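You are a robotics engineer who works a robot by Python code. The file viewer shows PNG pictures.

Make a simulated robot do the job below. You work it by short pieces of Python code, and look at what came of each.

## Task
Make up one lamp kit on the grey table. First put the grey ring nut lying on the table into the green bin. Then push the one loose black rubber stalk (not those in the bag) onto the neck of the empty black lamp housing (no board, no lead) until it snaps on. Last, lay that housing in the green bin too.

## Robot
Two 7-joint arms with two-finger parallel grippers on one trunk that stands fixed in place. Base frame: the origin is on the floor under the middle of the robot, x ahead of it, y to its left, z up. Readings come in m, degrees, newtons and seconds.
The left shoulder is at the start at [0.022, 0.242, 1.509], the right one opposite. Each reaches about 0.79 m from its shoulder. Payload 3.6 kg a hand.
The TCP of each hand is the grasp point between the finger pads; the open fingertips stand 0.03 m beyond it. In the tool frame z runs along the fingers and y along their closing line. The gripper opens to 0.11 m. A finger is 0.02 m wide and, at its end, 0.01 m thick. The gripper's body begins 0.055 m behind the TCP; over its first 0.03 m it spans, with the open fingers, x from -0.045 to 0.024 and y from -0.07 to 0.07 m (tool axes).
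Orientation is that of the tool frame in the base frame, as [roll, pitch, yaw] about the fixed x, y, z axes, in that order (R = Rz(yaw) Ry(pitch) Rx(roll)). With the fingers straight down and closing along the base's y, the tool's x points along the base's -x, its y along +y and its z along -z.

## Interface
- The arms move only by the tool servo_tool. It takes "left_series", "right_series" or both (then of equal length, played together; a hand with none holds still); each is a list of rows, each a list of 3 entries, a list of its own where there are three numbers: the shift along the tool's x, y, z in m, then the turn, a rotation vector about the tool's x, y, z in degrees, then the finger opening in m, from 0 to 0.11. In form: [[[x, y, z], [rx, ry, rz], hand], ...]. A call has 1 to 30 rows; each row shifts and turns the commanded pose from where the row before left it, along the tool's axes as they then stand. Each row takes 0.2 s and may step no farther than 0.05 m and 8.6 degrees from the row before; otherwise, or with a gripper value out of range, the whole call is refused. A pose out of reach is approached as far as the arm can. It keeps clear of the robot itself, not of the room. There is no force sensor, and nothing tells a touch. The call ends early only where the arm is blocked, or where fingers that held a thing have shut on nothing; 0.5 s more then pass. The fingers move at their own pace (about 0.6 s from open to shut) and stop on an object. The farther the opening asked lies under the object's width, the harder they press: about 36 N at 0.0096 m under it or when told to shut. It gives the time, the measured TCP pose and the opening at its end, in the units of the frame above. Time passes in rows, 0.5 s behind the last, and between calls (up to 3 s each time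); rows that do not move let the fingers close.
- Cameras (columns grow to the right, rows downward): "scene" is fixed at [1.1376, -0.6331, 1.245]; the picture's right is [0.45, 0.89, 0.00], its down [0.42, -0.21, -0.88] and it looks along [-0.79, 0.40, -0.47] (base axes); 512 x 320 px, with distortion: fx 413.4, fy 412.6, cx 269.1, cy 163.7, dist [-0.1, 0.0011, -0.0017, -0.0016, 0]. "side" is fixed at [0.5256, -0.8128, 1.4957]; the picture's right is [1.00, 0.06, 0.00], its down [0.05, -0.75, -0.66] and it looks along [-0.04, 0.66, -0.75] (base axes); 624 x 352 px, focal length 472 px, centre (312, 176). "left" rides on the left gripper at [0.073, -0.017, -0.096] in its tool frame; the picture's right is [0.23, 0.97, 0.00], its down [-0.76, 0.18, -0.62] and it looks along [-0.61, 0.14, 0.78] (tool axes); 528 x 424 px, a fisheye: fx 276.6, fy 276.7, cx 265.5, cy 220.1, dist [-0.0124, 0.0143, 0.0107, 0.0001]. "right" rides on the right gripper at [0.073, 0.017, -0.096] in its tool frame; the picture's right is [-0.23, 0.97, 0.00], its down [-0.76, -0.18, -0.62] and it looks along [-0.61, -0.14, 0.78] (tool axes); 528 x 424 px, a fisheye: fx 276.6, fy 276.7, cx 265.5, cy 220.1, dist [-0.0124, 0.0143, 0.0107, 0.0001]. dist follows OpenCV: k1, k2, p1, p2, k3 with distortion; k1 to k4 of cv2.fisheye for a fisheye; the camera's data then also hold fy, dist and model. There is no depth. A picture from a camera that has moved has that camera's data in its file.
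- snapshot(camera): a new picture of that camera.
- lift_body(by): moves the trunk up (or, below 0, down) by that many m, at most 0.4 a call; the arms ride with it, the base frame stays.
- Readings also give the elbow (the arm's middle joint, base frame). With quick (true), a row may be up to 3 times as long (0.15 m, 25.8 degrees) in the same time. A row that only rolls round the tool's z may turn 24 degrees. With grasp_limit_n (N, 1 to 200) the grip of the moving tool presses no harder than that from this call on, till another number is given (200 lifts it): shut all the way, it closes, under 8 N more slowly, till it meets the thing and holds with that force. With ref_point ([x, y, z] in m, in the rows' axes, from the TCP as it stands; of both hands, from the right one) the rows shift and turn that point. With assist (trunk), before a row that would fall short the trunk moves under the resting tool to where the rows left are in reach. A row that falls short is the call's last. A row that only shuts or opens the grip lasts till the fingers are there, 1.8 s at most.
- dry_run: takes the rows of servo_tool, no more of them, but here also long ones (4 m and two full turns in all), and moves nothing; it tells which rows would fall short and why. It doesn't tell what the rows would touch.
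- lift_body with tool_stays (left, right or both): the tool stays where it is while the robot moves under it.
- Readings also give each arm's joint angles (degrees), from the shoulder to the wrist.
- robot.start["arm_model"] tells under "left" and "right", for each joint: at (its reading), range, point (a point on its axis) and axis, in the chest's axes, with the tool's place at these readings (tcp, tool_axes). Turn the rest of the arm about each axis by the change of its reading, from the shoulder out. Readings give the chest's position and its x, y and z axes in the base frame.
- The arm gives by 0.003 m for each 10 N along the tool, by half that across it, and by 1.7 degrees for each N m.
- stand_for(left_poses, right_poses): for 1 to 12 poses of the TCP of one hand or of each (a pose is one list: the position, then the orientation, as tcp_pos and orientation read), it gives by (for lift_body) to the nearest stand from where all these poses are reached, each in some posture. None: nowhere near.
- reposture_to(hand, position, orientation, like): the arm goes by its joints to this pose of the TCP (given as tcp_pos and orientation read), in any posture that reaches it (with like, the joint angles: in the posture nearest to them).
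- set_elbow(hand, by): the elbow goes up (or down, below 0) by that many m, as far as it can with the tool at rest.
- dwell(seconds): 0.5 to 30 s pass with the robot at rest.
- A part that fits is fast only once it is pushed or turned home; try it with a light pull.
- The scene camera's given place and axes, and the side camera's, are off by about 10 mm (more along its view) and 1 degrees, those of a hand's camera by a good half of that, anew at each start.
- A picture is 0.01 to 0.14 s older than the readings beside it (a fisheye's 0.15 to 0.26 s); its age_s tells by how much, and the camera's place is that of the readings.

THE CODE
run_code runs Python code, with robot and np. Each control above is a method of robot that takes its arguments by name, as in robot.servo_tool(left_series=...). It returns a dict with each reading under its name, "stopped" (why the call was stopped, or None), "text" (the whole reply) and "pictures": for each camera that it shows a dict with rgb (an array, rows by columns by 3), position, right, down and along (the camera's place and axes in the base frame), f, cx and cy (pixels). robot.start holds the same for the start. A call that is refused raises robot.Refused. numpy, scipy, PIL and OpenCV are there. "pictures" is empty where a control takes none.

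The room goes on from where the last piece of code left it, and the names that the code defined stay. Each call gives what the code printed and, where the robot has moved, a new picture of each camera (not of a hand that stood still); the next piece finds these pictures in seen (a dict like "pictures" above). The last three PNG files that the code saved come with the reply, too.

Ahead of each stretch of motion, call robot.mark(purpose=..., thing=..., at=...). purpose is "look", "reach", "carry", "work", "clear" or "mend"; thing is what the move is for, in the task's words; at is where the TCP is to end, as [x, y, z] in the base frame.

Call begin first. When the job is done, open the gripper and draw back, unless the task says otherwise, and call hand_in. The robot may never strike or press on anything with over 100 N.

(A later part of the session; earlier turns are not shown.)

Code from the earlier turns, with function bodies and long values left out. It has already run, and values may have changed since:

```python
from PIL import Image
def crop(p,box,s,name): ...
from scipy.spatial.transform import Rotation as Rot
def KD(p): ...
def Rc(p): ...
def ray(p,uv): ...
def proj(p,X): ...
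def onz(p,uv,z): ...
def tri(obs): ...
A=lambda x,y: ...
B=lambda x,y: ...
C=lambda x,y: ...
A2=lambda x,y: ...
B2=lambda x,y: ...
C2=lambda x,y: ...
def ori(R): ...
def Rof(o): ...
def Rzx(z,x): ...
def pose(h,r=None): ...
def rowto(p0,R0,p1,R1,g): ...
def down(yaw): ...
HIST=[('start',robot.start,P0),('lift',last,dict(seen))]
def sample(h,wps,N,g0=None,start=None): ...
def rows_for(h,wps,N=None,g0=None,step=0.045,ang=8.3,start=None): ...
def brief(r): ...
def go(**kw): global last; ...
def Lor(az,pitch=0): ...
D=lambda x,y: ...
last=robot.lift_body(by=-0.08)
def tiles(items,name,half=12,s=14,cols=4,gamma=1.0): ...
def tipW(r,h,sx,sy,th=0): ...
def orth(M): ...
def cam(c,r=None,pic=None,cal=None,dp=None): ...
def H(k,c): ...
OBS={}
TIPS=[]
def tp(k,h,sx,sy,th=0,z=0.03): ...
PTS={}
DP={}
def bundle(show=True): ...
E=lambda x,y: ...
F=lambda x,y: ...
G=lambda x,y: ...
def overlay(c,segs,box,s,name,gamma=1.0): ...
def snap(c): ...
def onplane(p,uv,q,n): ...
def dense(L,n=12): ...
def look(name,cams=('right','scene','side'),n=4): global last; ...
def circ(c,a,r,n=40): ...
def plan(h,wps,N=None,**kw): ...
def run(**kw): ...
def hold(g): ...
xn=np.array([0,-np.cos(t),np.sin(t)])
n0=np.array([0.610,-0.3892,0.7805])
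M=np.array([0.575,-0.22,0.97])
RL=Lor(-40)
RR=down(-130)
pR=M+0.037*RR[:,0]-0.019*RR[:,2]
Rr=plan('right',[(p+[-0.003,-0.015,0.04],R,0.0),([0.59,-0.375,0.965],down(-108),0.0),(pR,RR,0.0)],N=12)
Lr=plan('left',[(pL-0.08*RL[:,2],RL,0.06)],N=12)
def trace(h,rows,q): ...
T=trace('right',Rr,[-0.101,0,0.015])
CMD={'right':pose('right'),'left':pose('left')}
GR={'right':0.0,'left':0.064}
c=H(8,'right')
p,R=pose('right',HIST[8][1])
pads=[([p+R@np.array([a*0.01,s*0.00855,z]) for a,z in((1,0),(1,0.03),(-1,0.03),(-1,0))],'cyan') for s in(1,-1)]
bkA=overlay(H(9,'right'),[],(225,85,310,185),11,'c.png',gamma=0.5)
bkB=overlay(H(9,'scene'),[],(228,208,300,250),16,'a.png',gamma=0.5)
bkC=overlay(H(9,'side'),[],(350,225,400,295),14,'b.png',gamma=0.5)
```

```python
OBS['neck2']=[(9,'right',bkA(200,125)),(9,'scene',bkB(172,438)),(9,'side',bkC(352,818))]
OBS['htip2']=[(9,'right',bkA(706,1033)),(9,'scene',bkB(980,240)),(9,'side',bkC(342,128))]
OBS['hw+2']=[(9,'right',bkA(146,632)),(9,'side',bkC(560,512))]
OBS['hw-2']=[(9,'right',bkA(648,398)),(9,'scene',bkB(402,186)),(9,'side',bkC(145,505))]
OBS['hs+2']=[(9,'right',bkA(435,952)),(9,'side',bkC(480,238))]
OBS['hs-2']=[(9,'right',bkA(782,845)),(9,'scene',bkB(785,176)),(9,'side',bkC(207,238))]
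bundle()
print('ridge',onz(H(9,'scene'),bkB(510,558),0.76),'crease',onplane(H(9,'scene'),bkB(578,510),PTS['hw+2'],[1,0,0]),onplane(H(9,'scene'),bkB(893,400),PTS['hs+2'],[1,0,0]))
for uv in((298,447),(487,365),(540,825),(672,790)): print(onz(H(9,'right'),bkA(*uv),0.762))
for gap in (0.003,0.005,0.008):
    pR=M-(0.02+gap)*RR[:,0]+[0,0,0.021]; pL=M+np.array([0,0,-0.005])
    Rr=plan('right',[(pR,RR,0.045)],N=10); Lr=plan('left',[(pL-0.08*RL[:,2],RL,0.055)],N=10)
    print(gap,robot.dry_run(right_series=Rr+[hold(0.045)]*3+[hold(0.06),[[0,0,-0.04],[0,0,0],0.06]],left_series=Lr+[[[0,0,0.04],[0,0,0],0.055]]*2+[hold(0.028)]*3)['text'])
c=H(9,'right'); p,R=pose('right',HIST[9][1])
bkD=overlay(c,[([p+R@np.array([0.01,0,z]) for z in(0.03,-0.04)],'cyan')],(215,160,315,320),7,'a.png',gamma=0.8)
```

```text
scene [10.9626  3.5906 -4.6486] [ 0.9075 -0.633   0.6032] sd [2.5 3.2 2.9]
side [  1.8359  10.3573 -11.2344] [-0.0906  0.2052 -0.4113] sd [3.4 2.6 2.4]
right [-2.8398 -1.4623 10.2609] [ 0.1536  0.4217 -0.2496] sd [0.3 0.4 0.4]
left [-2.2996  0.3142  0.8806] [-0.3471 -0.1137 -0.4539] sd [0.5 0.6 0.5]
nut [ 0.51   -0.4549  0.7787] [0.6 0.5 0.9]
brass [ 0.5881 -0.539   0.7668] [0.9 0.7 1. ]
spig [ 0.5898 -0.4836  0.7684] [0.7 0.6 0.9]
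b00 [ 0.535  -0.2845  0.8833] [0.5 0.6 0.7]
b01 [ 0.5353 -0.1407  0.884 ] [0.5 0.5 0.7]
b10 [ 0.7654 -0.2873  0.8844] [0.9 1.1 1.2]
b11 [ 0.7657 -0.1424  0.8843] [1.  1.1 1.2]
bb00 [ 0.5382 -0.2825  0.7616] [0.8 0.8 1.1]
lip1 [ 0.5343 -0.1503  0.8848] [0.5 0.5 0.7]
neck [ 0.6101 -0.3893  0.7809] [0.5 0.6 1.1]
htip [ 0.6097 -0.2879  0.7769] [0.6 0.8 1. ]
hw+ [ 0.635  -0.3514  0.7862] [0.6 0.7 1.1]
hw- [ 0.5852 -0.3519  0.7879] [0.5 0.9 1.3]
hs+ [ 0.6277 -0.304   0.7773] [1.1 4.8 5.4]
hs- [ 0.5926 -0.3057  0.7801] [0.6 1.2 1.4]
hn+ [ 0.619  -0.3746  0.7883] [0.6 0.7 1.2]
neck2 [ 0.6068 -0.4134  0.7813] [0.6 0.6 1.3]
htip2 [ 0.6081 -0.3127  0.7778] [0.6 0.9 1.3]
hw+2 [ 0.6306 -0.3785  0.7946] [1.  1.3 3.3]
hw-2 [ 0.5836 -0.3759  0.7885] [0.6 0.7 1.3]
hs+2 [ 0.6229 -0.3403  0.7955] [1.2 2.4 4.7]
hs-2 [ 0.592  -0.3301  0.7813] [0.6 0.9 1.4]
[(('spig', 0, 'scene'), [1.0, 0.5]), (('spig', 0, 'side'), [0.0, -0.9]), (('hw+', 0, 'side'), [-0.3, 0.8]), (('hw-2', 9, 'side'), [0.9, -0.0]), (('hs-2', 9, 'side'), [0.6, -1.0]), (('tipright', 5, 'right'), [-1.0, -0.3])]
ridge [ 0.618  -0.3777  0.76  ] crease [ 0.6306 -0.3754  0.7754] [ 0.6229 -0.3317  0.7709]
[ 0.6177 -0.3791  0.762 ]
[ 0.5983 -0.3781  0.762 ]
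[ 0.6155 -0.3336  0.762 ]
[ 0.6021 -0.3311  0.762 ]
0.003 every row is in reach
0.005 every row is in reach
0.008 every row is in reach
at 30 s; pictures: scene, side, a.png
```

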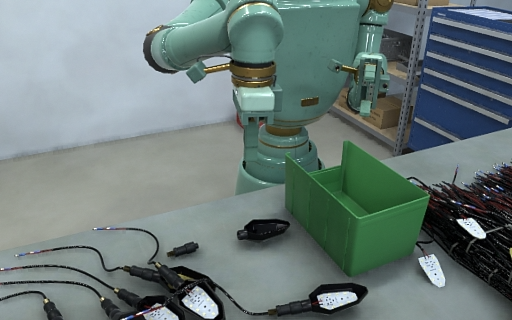

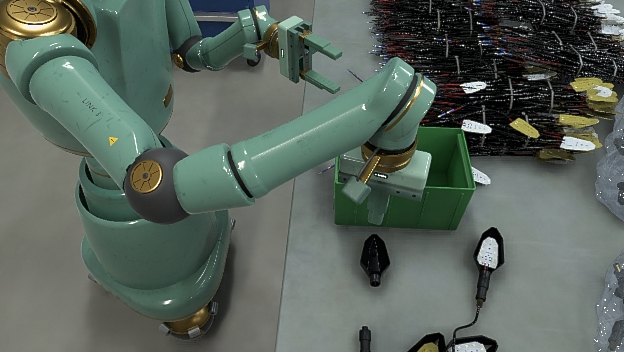

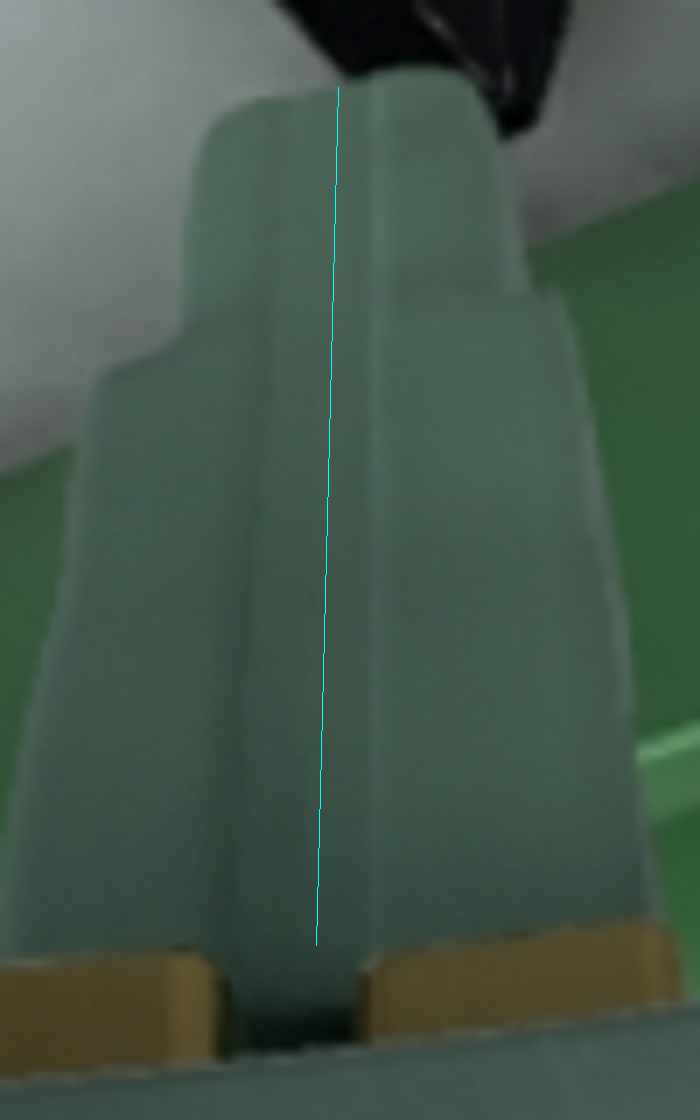

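```python
Rz_=Rot.from_euler('z',-0.7,degrees=True).as_matrix()
t=np.radians(4); Rg=Rz_@Rzx([0,-np.sin(t),-np.cos(t)],[0,-np.cos(t),np.sin(t)])
xh=Rz_@xn; rimw=np.array([0.6076,-0.376,0.787])
pg=rimw-0.0245*xh-0.013*Rg[:,2]; print(pg)
robot.mark(purpose='mend',thing='empty black lamp housing',at=pg.tolist())
Rr=plan('right',[(pg+[0,-0.002,0.06],Rg,0.068),(pg,Rg,0.068)],N=8)
for i in range(8): Rr[i][2]=0.068
run(right_series=Rr+[hold(0.068),hold(0.03)],grasp_limit_n=25)
HIST.append(('grip2',last,{c:snap(c)['pictures'][c] for c in('right','scene')}))
p,R=CMD['right']
run(right_series=plan('right',[(p+[0,-0.003,0.022],R,0.03)],N=3))
k=look('lifted')
overlay(H(k-1,'scene'),[],(220,180,310,255),10,'a.png',gamma=0.5)
overlay(H(k,'scene'),[],(220,180,310,255),10,'b.png',gamma=0.5)
Image.fromarray(np.hstack([(255*(HIST[j][2]['right']['rgb'][90:320,170:370]/255.)**0.5).astype(np.uint8) for j in(k-1,k)])).resize((1400,805),Image.BICUBIC).save('c.png')
```

```text
[ 0.6079 -0.3509  0.7963]
stopped None t 33.5
  left_tcp_pos: [0.5057, -0.0825, 0.9713]
  left_orientation: [-90.1, -0.1, -130.0]
  left_opening: 0.0641
  left_joint angles: [21.2, -8.0, -36.2, 118.3, 17.0, -46.7, 97.2]
  left_elbow: [0.1674, 0.1804, 0.811]
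  right_tcp_pos: [0.6067, -0.3515, 0.7965]
  right_orientation: [-179.8, -4.0, -90.6]
  right_opening: 0.0454
  right_joint angles: [66.2, 35.2, -44.5, 67.5, 92.4, -121.6, -30.0]
  right_elbow: [0.3271, -0.4054, 0.9694]
  right joints allow a turn about the tool's z of: [200.0, -140.0]
  chest position: [0.0796, -0.0003, 1.1146]
  err left [-0.2  0.3  0. ] [0. 0. 0.]
  err right [-1.2 -0.6  0.2] [-0.   -0.2   0.11]
stopped None t 34.5
  left_tcp_pos: [0.5059, -0.0827, 0.9713]
  left_orientation: [-90.1, -0.1, -130.0]
  left_opening: 0.0641
  left_joint angles: [21.2, -8.0, -36.2, 118.3, 17.0, -46.7, 97.2]
  left_elbow: [0.1674, 0.1804, 0.811]
  right_tcp_pos: [0.607, -0.3534, 0.8177]
  right_orientation: [-179.8, -3.9, -90.4]
  right_opening: 0.0454
  right_joint angles: [67.9, 36.5, -44.5, 69.7, 96.3, -125.5, -26.9]
  right_elbow: [0.3273, -0.4119, 0.9753]
  right joints allow a turn about the tool's z of: [200.0, -140.0]
  chest position: [0.0798, -0.0005, 1.1146]
  err left [0.  0.1 0. ] [0. 0. 0.]
  err right [-0.9  0.5 -0.6] [ 0.1  -0.2   0.31]
11 lifted [([0.5059, -0.0827, 0.9712], [-90.3, -0.1, -130.0], 0.0641), ([0.6071, -0.3536, 0.8176], [-179.8, -4.0, -90.6], 0.0454)]
at 35 s; pictures: scene, right, side, a.png, b.png, c.png
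```

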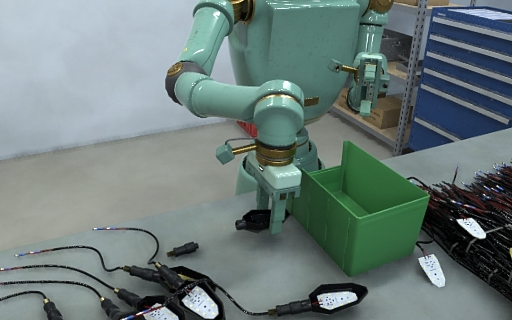

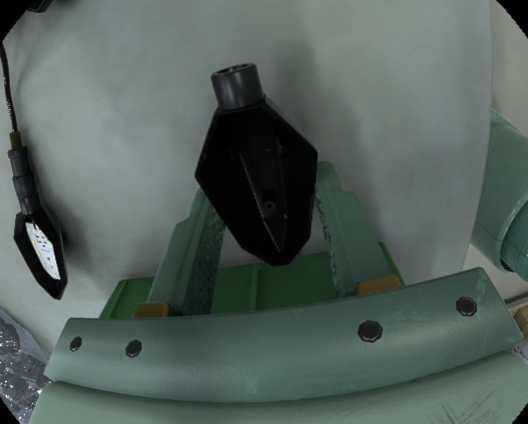

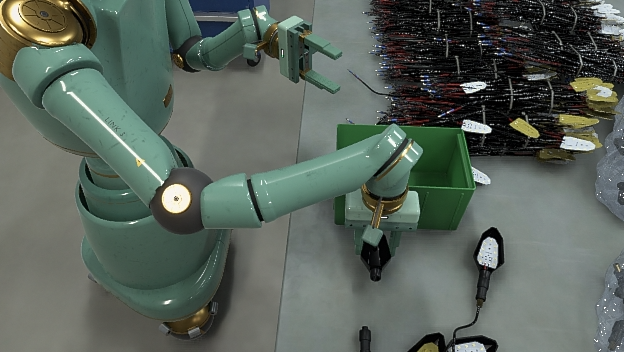

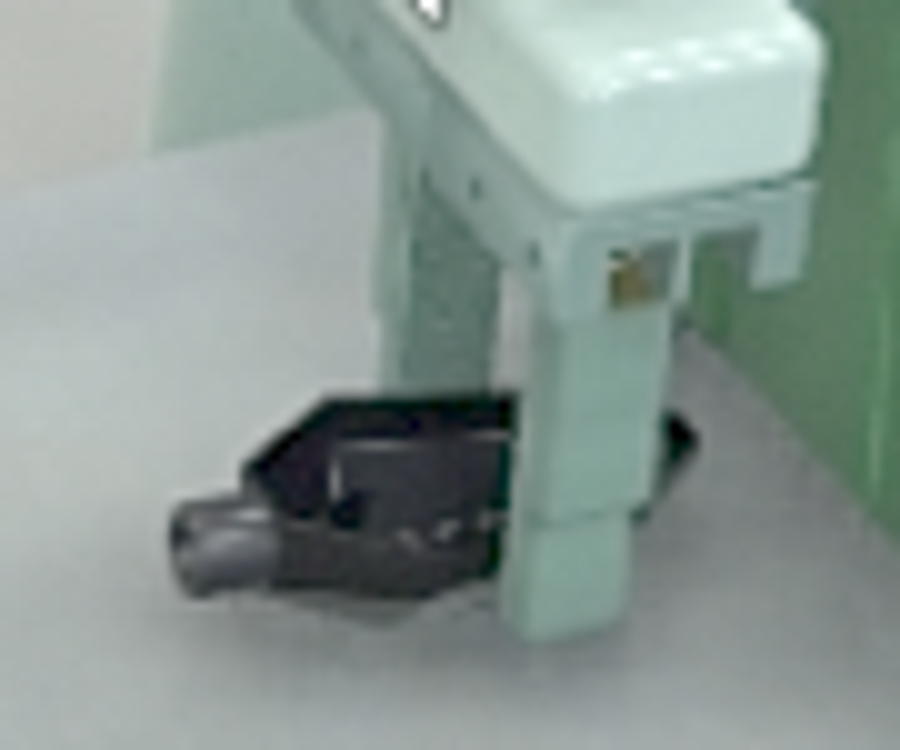

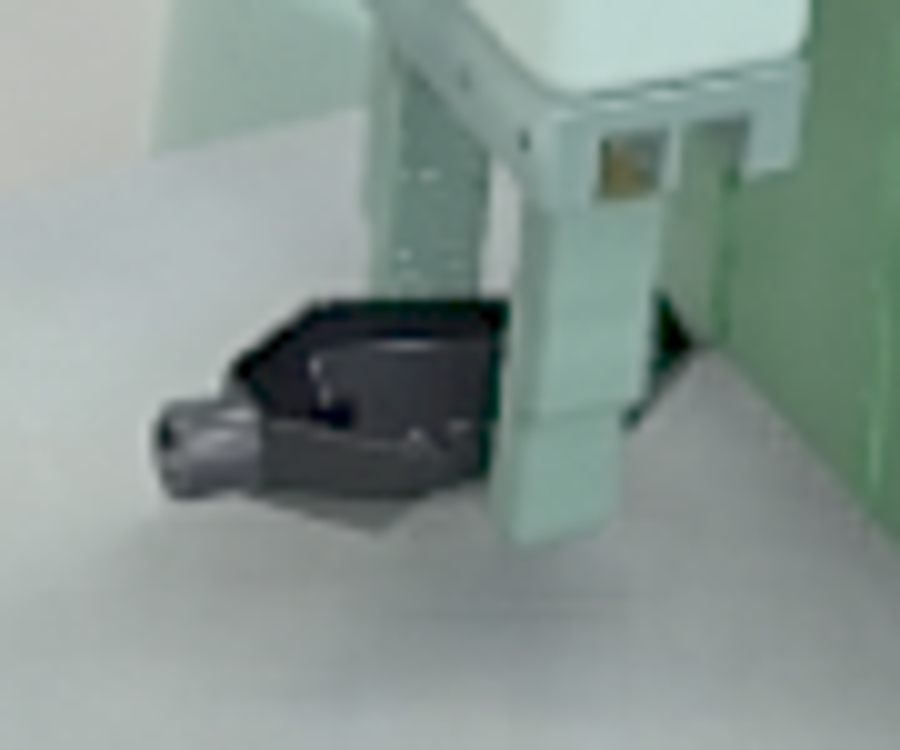

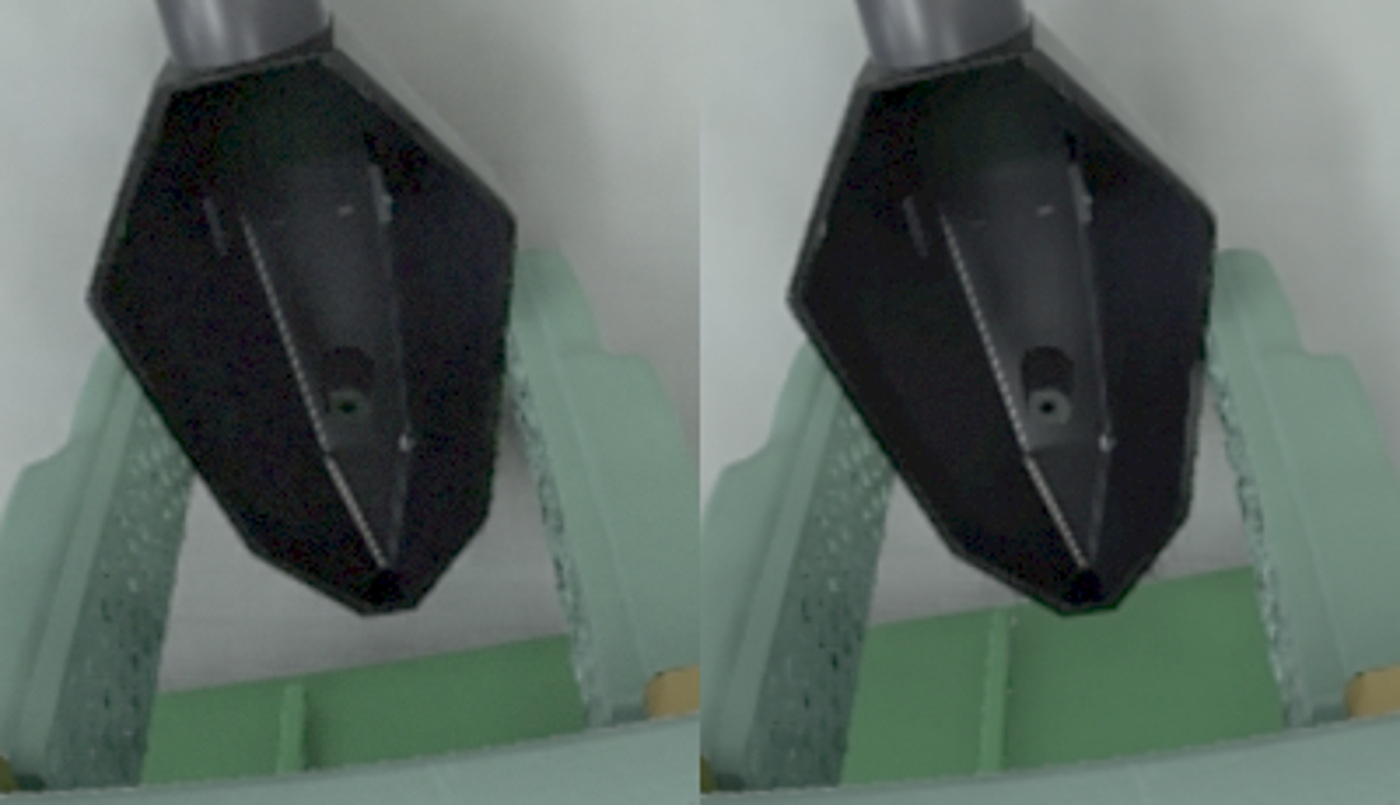

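```python
p,R=pose('right',HIST[10][1]); rim_t=R.T@(rimw-p); rim_t[1]=0
RR2=RR@Rot.from_euler('y',-4.5,degrees=True).as_matrix(); print(RR2@(R.T@xh))
Mrim=np.array([0.565,-0.23,0.975])
pR=Mrim-RR2@rim_t; pL=Mrim+[0,0,-0.014]
p,R=CMD['right']
Rr=plan('right',[([0.603,-0.358,0.90],R,0.03),([0.596,-0.335,0.965],down(-108),0.03),(pR,RR2,0.03)],N=12)
Lr=plan('left',[(pL-0.08*RL[:,2],RL,0.055)],N=12)
T=trace('right',Rr,[-0.042,0,0.03]); print(T)
print(robot.dry_run(right_series=Rr,left_series=Lr)['text'])
assert all((t[1]<-0.297) or t[2]>0.905 for t in T)
robot.mark(purpose='carry',thing='empty black lamp housing',at=pR.tolist())
run(right_series=Rr,left_series=Lr)
k=look('meet',('left','right','scene','side'))
```

```text
[-0.6439 -0.7651  0.    ]
[[ 0.6081 -0.3149  0.7919]
 [ 0.6072 -0.3167  0.8106]
 [ 0.6054 -0.318   0.8403]
 [ 0.6036 -0.3182  0.8683]
 [ 0.606  -0.3128  0.8989]
 [ 0.608  -0.302   0.9258]
 [ 0.6093 -0.2889  0.9393]
 [ 0.6096 -0.269   0.9481]
 [ 0.6095 -0.2418  0.9551]
 [ 0.6089 -0.2087  0.9598]
 [ 0.6083 -0.1864  0.9612]
 [ 0.6081 -0.1786  0.9614]]
every row is in reach
stopped None t 38.9
  left_tcp_pos: [0.5035, -0.1788, 0.962]
  left_orientation: [-90.1, -0.2, -129.8]
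  left_opening: 0.0549
  left_joint angles: [32.5, -10.9, -52.2, 102.3, -9.8, -43.0, 127.7]
  left_elbow: [0.219, 0.1623, 0.8316]
  right_tcp_pos: [0.5789, -0.2121, 0.9867]
  right_orientation: [-179.8, 4.5, -129.8]
  right_opening: 0.0454
  right_joint angles: [94.9, 36.6, -65.7, 87.2, 130.7, -132.1, 46.2]
  right_elbow: [0.3629, -0.4055, 1.0863]
  left joints allow a turn about the tool's z of: [360.0, 0.0]
  right joints allow a turn about the tool's z of: [170.0, -240.0]
  chest position: [0.0796, -0.0004, 1.1151]
  err left [-0.2 -0.2  1. ] [-0.09  0.21  0.2 ]
  err right [-0.8  0.4 -1.3] [-0.13 -0.15  0.18]
12 meet [([0.5036, -0.1787, 0.962], [-90.1, -0.2, -129.8], 0.0549), ([0.5791, -0.2124, 0.9867], [-179.8, 4.5, -129.9], 0.0454)]
at 39 s; pictures: scene, right, left, side
```

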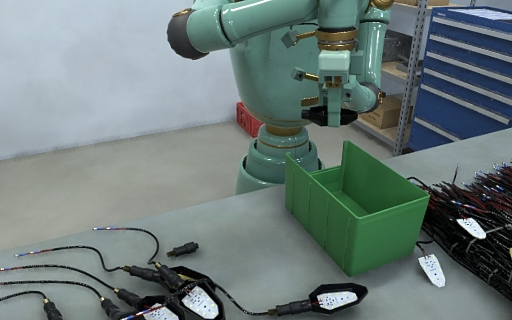

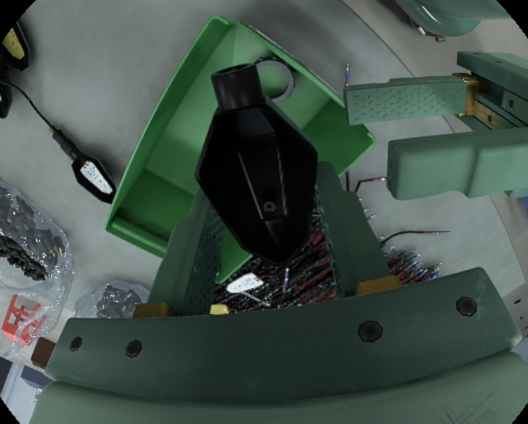

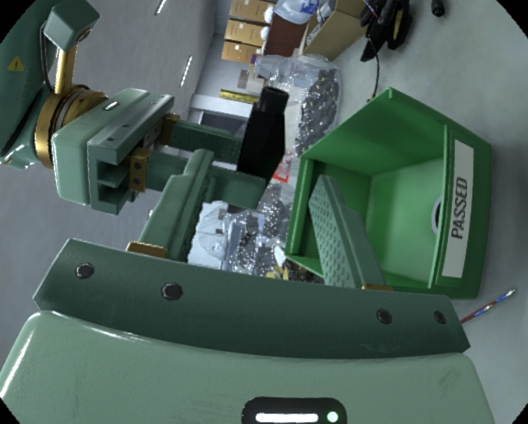

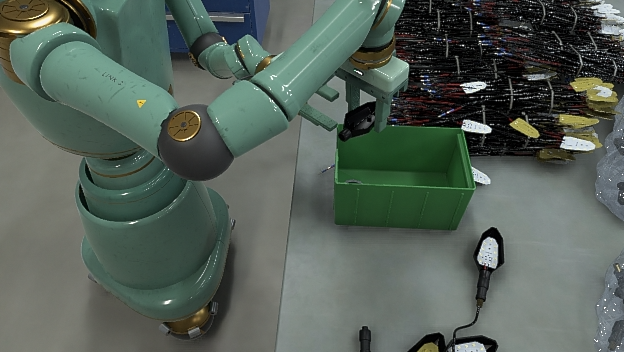

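```python
def padlines(h,k,col='cyan',z0=0.0,extra=0):
    r=HIST[k][1]; p,R=pose(h,r)
    return [([p+R@np.array([a*0.01,s*(r[h+'_opening']/2+extra),z]) for a,z in((1,z0),(1,0.03),(-1,0.03),(-1,z0))],col) for s in(1,-1)]
S=padlines('left',12)+padlines('right',12,'yellow')
bkA=overlay(H(12,'right'),S,(185,50,425,275),5,'a.png',gamma=0.5)
bkB=overlay(H(12,'left'),S,(180,70,345,225),7,'b.png',gamma=0.5)
bkC=overlay(H(12,'scene'),S,(290,85,370,140),14,'c.png',gamma=0.5)
```

```text
at 39 s; pictures: a.png, b.png, c.png
```

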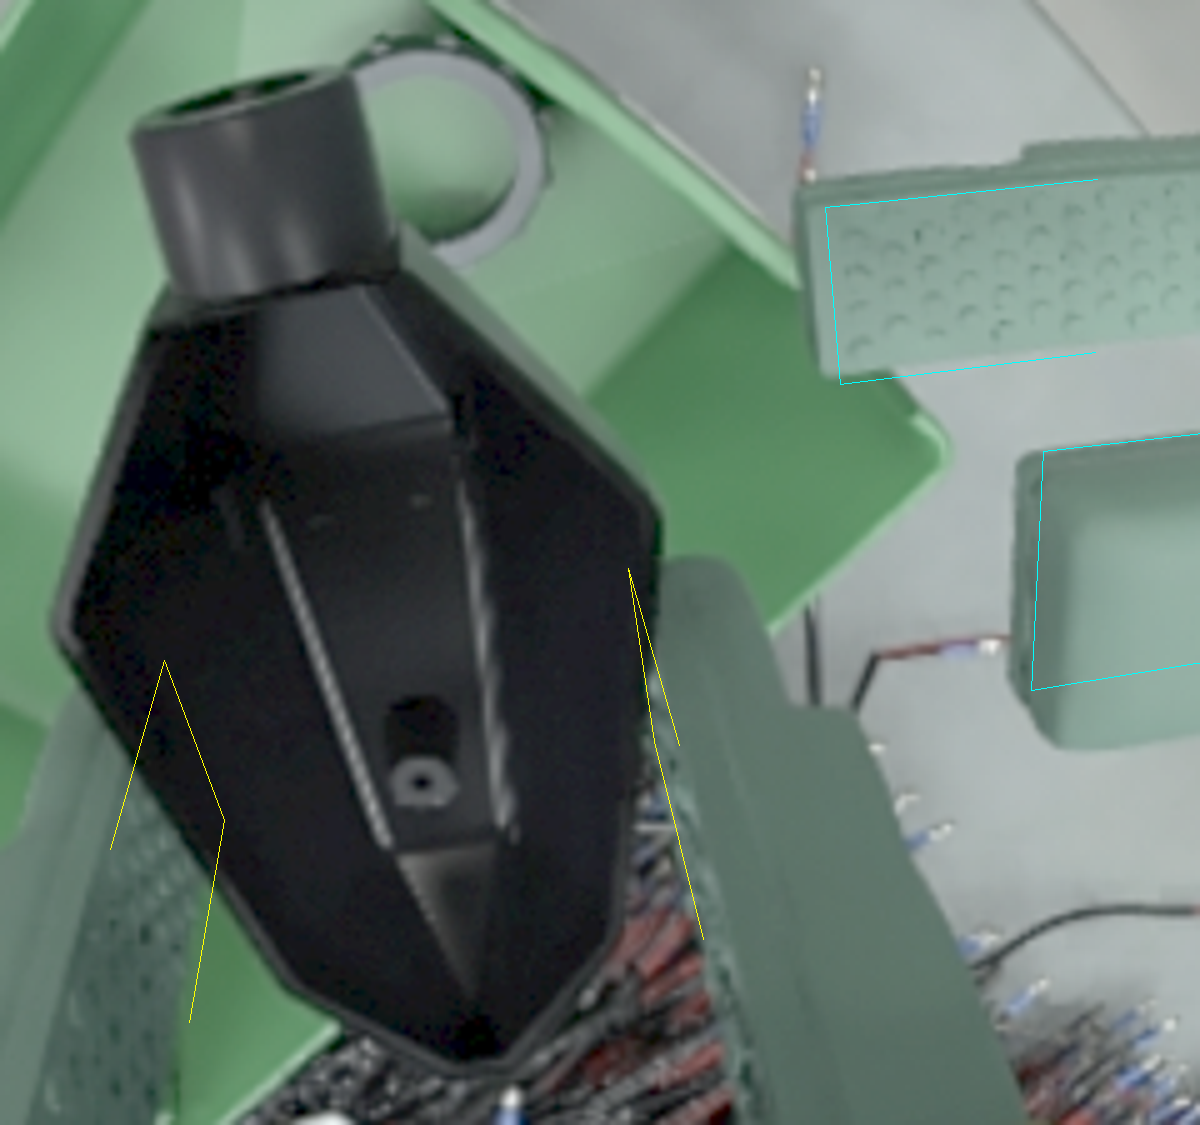

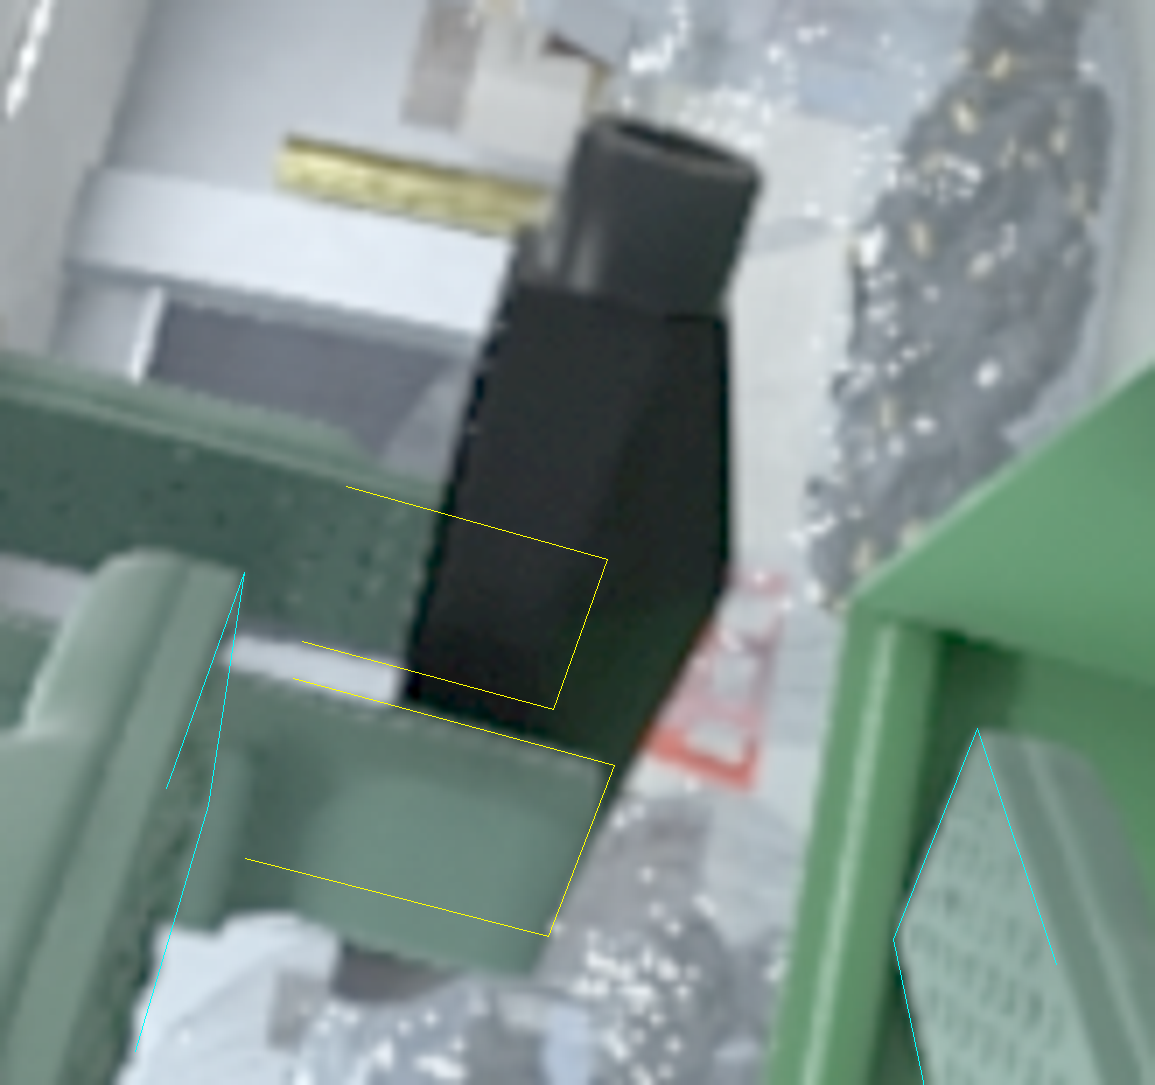

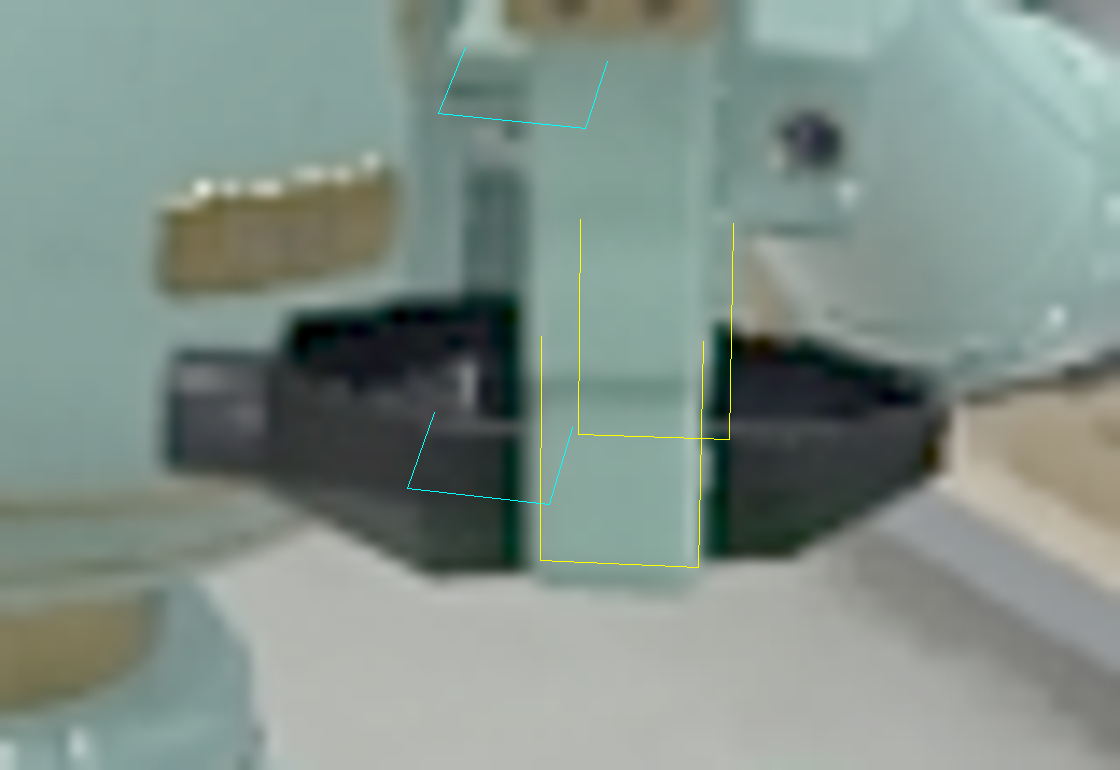

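```python
TIPS[:]=[t for t in TIPS if t[0]!=5]
TIPS+=[(12,'right','left',tp(12,'left',1,1),bkA(806,199)),(12,'right','left',tp(12,'left',-1,1),bkA(822,380)),(12,'right','left',tp(12,'left',1,-1),bkA(1016,455)),
       (12,'left','left',tp(12,'left',1,-1),bkB(243,569)),(12,'left','left',tp(12,'left',1,1),bkB(978,727))]
OBS['neck3']=[(12,'right',bkA(242,101)),(12,'left',bkB(677,148)),(12,'scene',bkC(167,410))]
OBS['hw-3']=[(12,'right',bkA(663,513)),(12,'left',bkB(423,613)),(12,'scene',bkC(460,292))]
OBS['hn-3']=[(12,'right',bkA(399,268)),(12,'left',bkB(505,285)),(12,'scene',bkC(290,315))]
OBS['b01'].append((12,'right',bkA(945,452)))
OBS['lip1'].append((12,'right',bkA(916,416)))
OBS['b10'].append((12,'left',bkB(852,600)))
bundle()
def H(k,c): return cam(c,HIST[k][1],HIST[k][2].get(c),None,DP.get((k,c)))
def hp(k,h):
    p,R=pose(h,HIST[k][1]); e=DP.get((k,h),np.zeros(6)); return p+e[:3],Rot.from_rotvec(e[3:]).as_matrix()@R
print(DP[12,'left']*1000,DP[12,'right']*1000)
p,R=hp(12,'left')
for n in('neck3','hw-3','hn-3'): print(n,R.T@(PTS[n]-p))
print('ridge',R.T@(onplane(H(12,'left'),bkB(733,575),p+R[:,2]*0.07,R[:,2])-p))
print('far rim',R.T@(onplane(H(12,'right'),bkA(52,632),PTS['hw-3'],R[:,1])-p))
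q,Q=hp(12,'right')
for z in(0.03,0.01,-0.02): print('right finger edge',R.T@(q+Q@np.array([0.01,0.024,z])-p))
```

```text
scene [11.09    3.7185 -2.922 ] [ 0.849  -0.6987  0.5928] sd [2.2 2.9 2.7]
side [  1.0941  10.5487 -11.0926] [-0.0959  0.1413 -0.4163] sd [3.3 2.5 2.4]
right [-2.6293 -1.0993 10.2713] [ 0.2334  0.3146 -0.2041] sd [0.3 0.4 0.3]
left [-2.2793  0.4901  1.1184] [-0.3325 -0.1607 -0.4354] sd [0.5 0.6 0.4]
nut [ 0.5101 -0.455   0.7791] [0.6 0.5 0.9]
brass [ 0.5882 -0.5391  0.7673] [0.9 0.7 1. ]
spig [ 0.5899 -0.4837  0.769 ] [0.7 0.6 0.9]
b00 [ 0.5349 -0.2843  0.8836] [0.5 0.5 0.7]
b01 [ 0.5354 -0.1407  0.884 ] [0.4 0.4 0.6]
b10 [ 0.7654 -0.2871  0.8846] [0.9 1.  1.1]
b11 [ 0.7657 -0.1422  0.8845] [1.  1.  1.1]
bb00 [ 0.5383 -0.2826  0.7619] [0.8 0.8 1.1]
lip1 [ 0.5343 -0.1502  0.885 ] [0.4 0.4 0.6]
neck [ 0.6101 -0.3894  0.7813] [0.5 0.6 1. ]
htip [ 0.6098 -0.2879  0.7773] [0.5 0.8 0.9]
hw+ [ 0.635  -0.3515  0.7868] [0.6 0.7 1. ]
hw- [ 0.5853 -0.3519  0.7881] [0.5 0.9 1.3]
hs+ [ 0.6277 -0.3041  0.7779] [1.1 4.8 5.3]
hs- [ 0.5927 -0.3056  0.7804] [0.5 1.2 1.4]
hn+ [ 0.619  -0.3748  0.7889] [0.6 0.7 1.2]
neck2 [ 0.6068 -0.4133  0.7816] [0.6 0.6 1.2]
htip2 [ 0.6082 -0.3126  0.7781] [0.6 0.9 1.3]
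hw+2 [ 0.6307 -0.3784  0.7948] [1.  1.3 3.3]
hw-2 [ 0.5837 -0.3758  0.7888] [0.6 0.7 1.3]
hs+2 [ 0.623  -0.3401  0.7957] [1.2 2.4 4.7]
hs-2 [ 0.5921 -0.33    0.7816] [0.6 0.9 1.3]
neck3 [ 0.5404 -0.2567  0.9622] [0.5 0.4 0.6]
hw-3 [ 0.5447 -0.2135  0.9746] [0.5 0.6 0.8]
hn-3 [ 0.5416 -0.2413  0.9741] [0.4 0.4 0.5]
[(('spig', 0, 'scene'), [0.9, 0.4]), (('spig', 0, 'side'), [0.1, -0.9]), (('hw+', 0, 'side'), [-0.3, 0.9]), (('hw-2', 9, 'side'), [0.9, -0.1]), (('hs-2', 9, 'side'), [0.6, -1.1]), (('neck3', 12, 'left'), [-0.3, 1.1]), (('hw-3', 12, 'left'), [1.5, -3.0]), (('hw-3', 12, 'scene'), [1.2, -0.5]), (('tipright', 7, 'right'), [-1.1, 0.2]), (('tipleft', 12, 'right'), [-0.2, -1.5])]
[ 0.7269 -0.5839 -0.5954 -0.0082  0.2977  0.1573] [-0.2831  0.5399  0.3798  0.5052 -0.3225 -0.1942]
neck3 [ 0.0364 -0.0008  0.0773]
hw-3 [ 0.0004 -0.0133  0.0529]
hn-3 [ 0.0238 -0.0127  0.0683]
ridge [0.0004 0.0138 0.07  ]
far rim [ 0.0014 -0.0133  0.1025]
right finger edge [-0.0151  0.0049  0.0542]
right finger edge [-0.0135 -0.015   0.0541]
right finger edge [-0.011  -0.0449  0.0539]
at 39 s; pictures: none, as the robot has not moved
```

```python
p,R=CMD['left']; tgt=p+R@np.array([0.003,0.0003,0.076])
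robot.mark(purpose='reach',thing='empty black lamp housing',at=tgt.tolist())
Lr=plan('left',[(p+R@np.array([0.003,0.0003,0.02]),R,0.044),(tgt,R,0.044)],N=6)+[hold(0.044),hold(0.014)]
print(robot.dry_run(left_series=Lr)['text'])
run(left_series=Lr,grasp_limit_n=200)
k=look('both',('left','right','scene'))
overlay(H(k,'right'),[],(175,50,385,275),5,'a.png',gamma=0.5)
overlay(H(k,'left'),[],(180,90,365,300),5,'b.png',gamma=0.5)
```

```text
every row is in reach
stopped None t 42.0
  left_tcp_pos: [0.5599, -0.228, 0.9608]
  left_orientation: [-89.8, -0.2, -129.9]
  left_opening: 0.0268
  left_joint angles: [44.3, -17.4, -52.2, 81.6, -16.8, -34.8, 137.0]
  left_elbow: [0.2675, 0.1259, 0.8708]
  right_tcp_pos: [0.579, -0.2125, 0.9863]
  right_orientation: [-179.8, 4.6, -129.7]
  right_opening: 0.0454
  right_joint angles: [95.0, 36.7, -65.7, 87.3, 130.8, -132.1, 46.2]
  right_elbow: [0.3643, -0.4062, 1.087]
  left joints allow a turn about the tool's z of: [360.0, 0.0]
  chest position: [0.0799, -0.0005, 1.1144]
  err left [-0.1  1.7  0.1] [-0.28 -0.02  0.1 ]
  err right [-0.7  0.  -1.7] [-0.05 -0.22  0.28]
13 both [([0.5599, -0.228, 0.961], [-89.8, -0.2, -129.9], 0.0268), ([0.579, -0.2124, 0.9865], [-179.8, 4.5, -129.8], 0.0454)]
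at 43 s; pictures: scene, left, side, a.png, b.png
```

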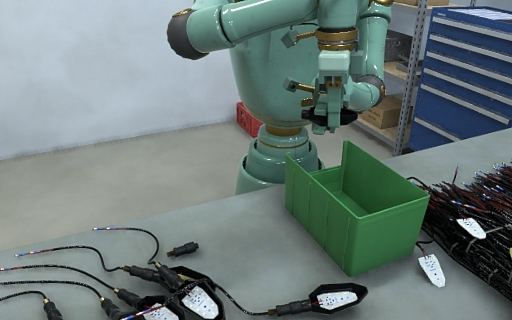

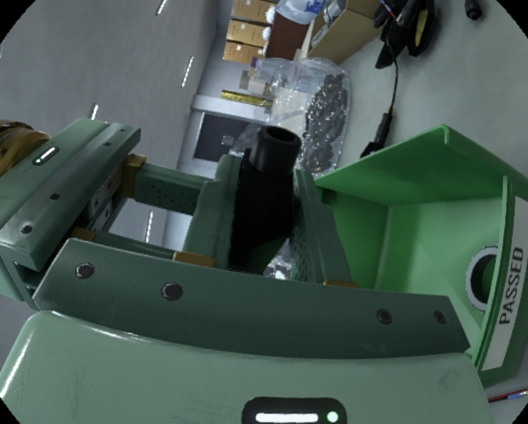

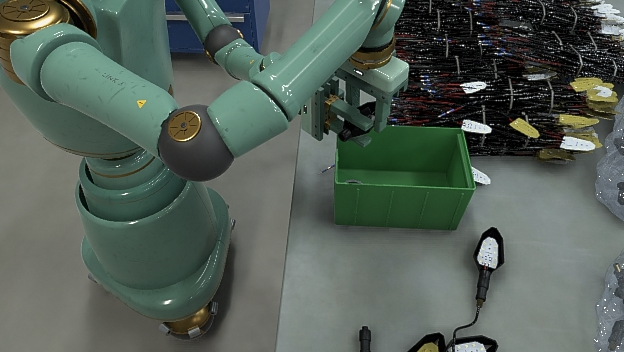

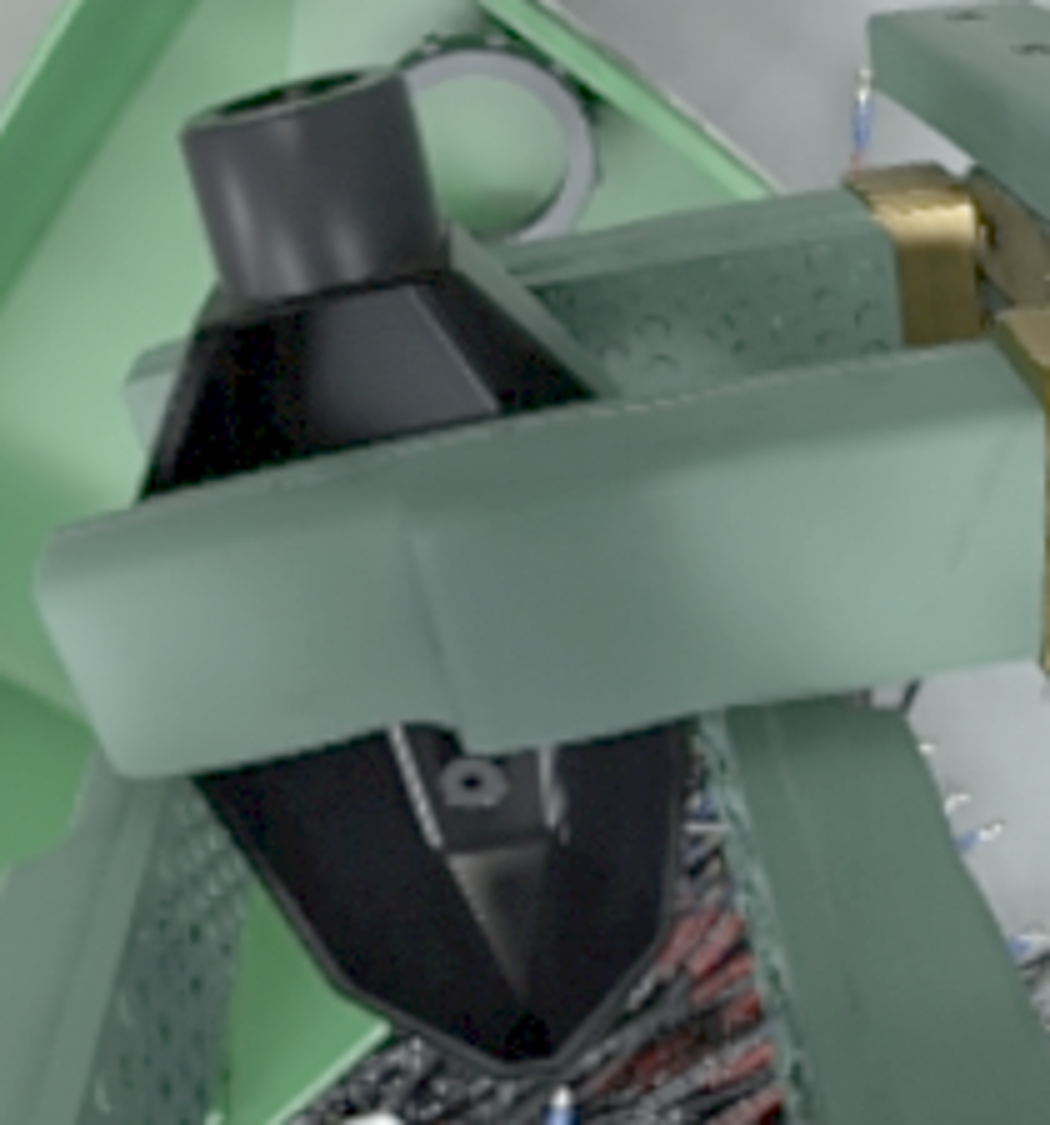

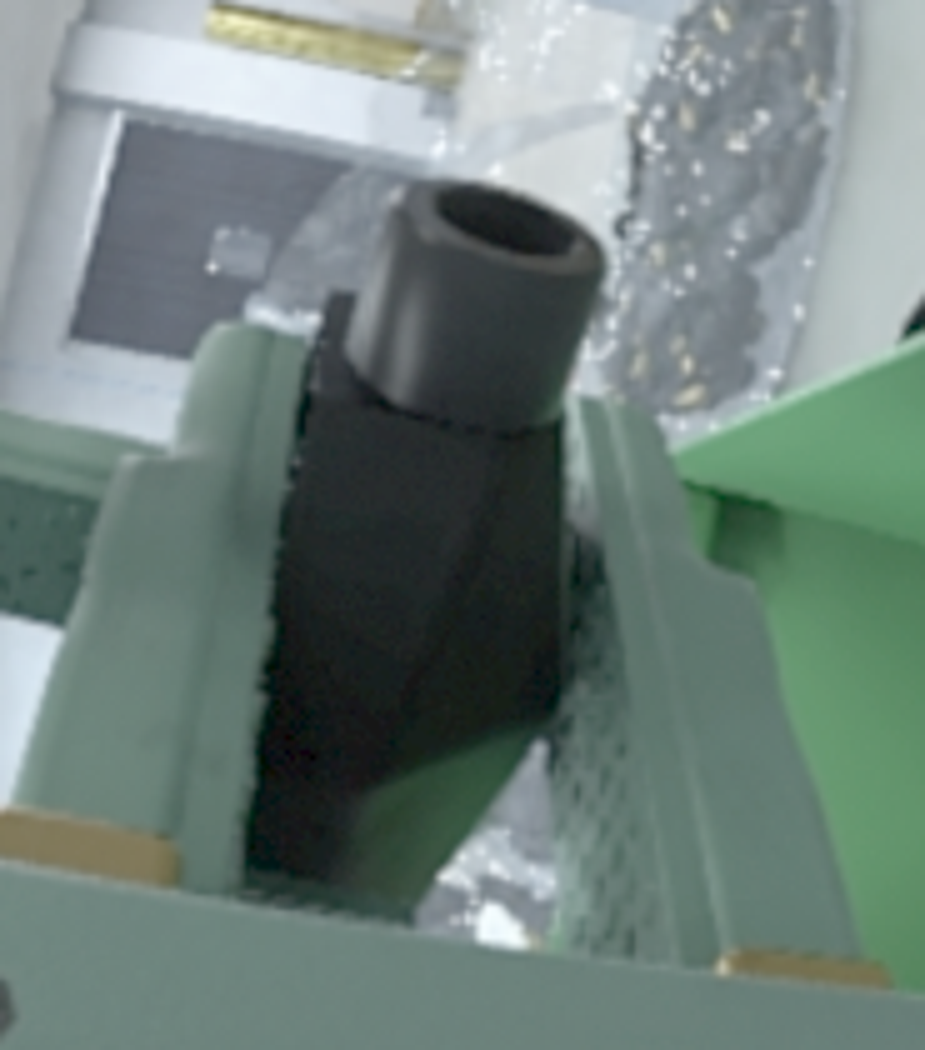

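```python
p,R=CMD['right']; up=p+R@np.array([-0.004,-0.002,-0.06])
robot.mark(purpose='clear',thing='empty black lamp housing',at=up.tolist())
GR['right']=0.056
run(right_series=[hold(0.056)]+plan('right',[(up,R,0.056)],N=4))
k=look('released',('left','right'))
overlay(H(k,'left'),[],(180,90,365,300),5,'b.png',gamma=0.5)
assert abs(last['left_opening']-0.0268)<0.001
Rs=down(-92)
robot.mark(purpose='reach',thing='loose black rubber stalk',at=[0.589,-0.501,0.793])
Rr=plan('right',[([0.595,-0.33,1.025],down(-115),0.05),([0.589,-0.475,0.92],down(-96),0.05),([0.589,-0.501,0.83],Rs,0.05)])
print(len(Rr),robot.dry_run(right_series=Rr+[[[0,0,0.038],[0,0,0],0.04]])['text'])
run(right_series=Rr)
k=look('overstalk',('right','scene','side','left'))
bkA=overlay(H(k,'right'),[],(220,85,320,215),9,'a.png',gamma=0.6)
```

```text
stopped None t 44.2
  left_tcp_pos: [0.5597, -0.2279, 0.9608]
  left_orientation: [-89.8, -0.2, -129.9]
  left_opening: 0.0268
  left_joint angles: [44.3, -17.4, -52.2, 81.6, -16.9, -34.7, 137.0]
  left_elbow: [0.2658, 0.129, 0.8716]
  right_tcp_pos: [0.579, -0.2158, 1.0475]
  right_orientation: [-179.8, 4.4, -129.8]
  right_opening: 0.0563
  right_joint angles: [105.2, 36.1, -69.8, 83.4, 141.1, -136.7, 49.0]
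  right_elbow: [0.3655, -0.4015, 1.1301]
  right joints allow a turn about the tool's z of: [170.0, -240.0]
  chest position: [0.08, -0.0006, 1.1144]
  err left [-0.3  1.8  0.1] [-0.28 -0.02  0.1 ]
  err right [-1.7 -1.4 -0.6] [-0.2  -0.09  0.18]
14 released [([0.5597, -0.2278, 0.961], [-89.8, -0.2, -129.9], 0.0268), ([0.5804, -0.2143, 1.0477], [-179.8, 4.4, -129.8], 0.0563)]
12 every row is in reach
stopped None t 47.4
  left_tcp_pos: [0.5598, -0.2279, 0.961]
  left_orientation: [-89.8, -0.2, -129.9]
  left_opening: 0.0268
  left_joint angles: [44.2, -17.4, -52.2, 81.6, -17.0, -34.7, 137.0]
  left_elbow: [0.2649, 0.1235, 0.8702]
  right_tcp_pos: [0.5889, -0.5022, 0.8291]
  right_orientation: [-179.8, -0.3, -92.1]
  right_opening: 0.0503
  right_joint angles: [70.4, 47.3, -41.5, 54.6, 98.2, -117.1, -52.2]
  right_elbow: [0.2996, -0.4598, 1.0116]
  right joints allow a turn about the tool's z of: [220.0, -120.0]
  chest position: [0.0799, -0.0007, 1.1147]
  err left [-0.2  1.8  0.3] [-0.28 -0.02  0.1 ]
  err right [-0.1 -1.2 -0.9] [-0.31 -0.19 -0.1 ]
15 overstalk [([0.5597, -0.2279, 0.9609], [-89.8, -0.2, -129.9], 0.0268), ([0.5889, -0.5019, 0.8294], [-179.7, -0.4, -92.2], 0.0503)]
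at 48 s; pictures: scene, right, side, b.png, a.png
```

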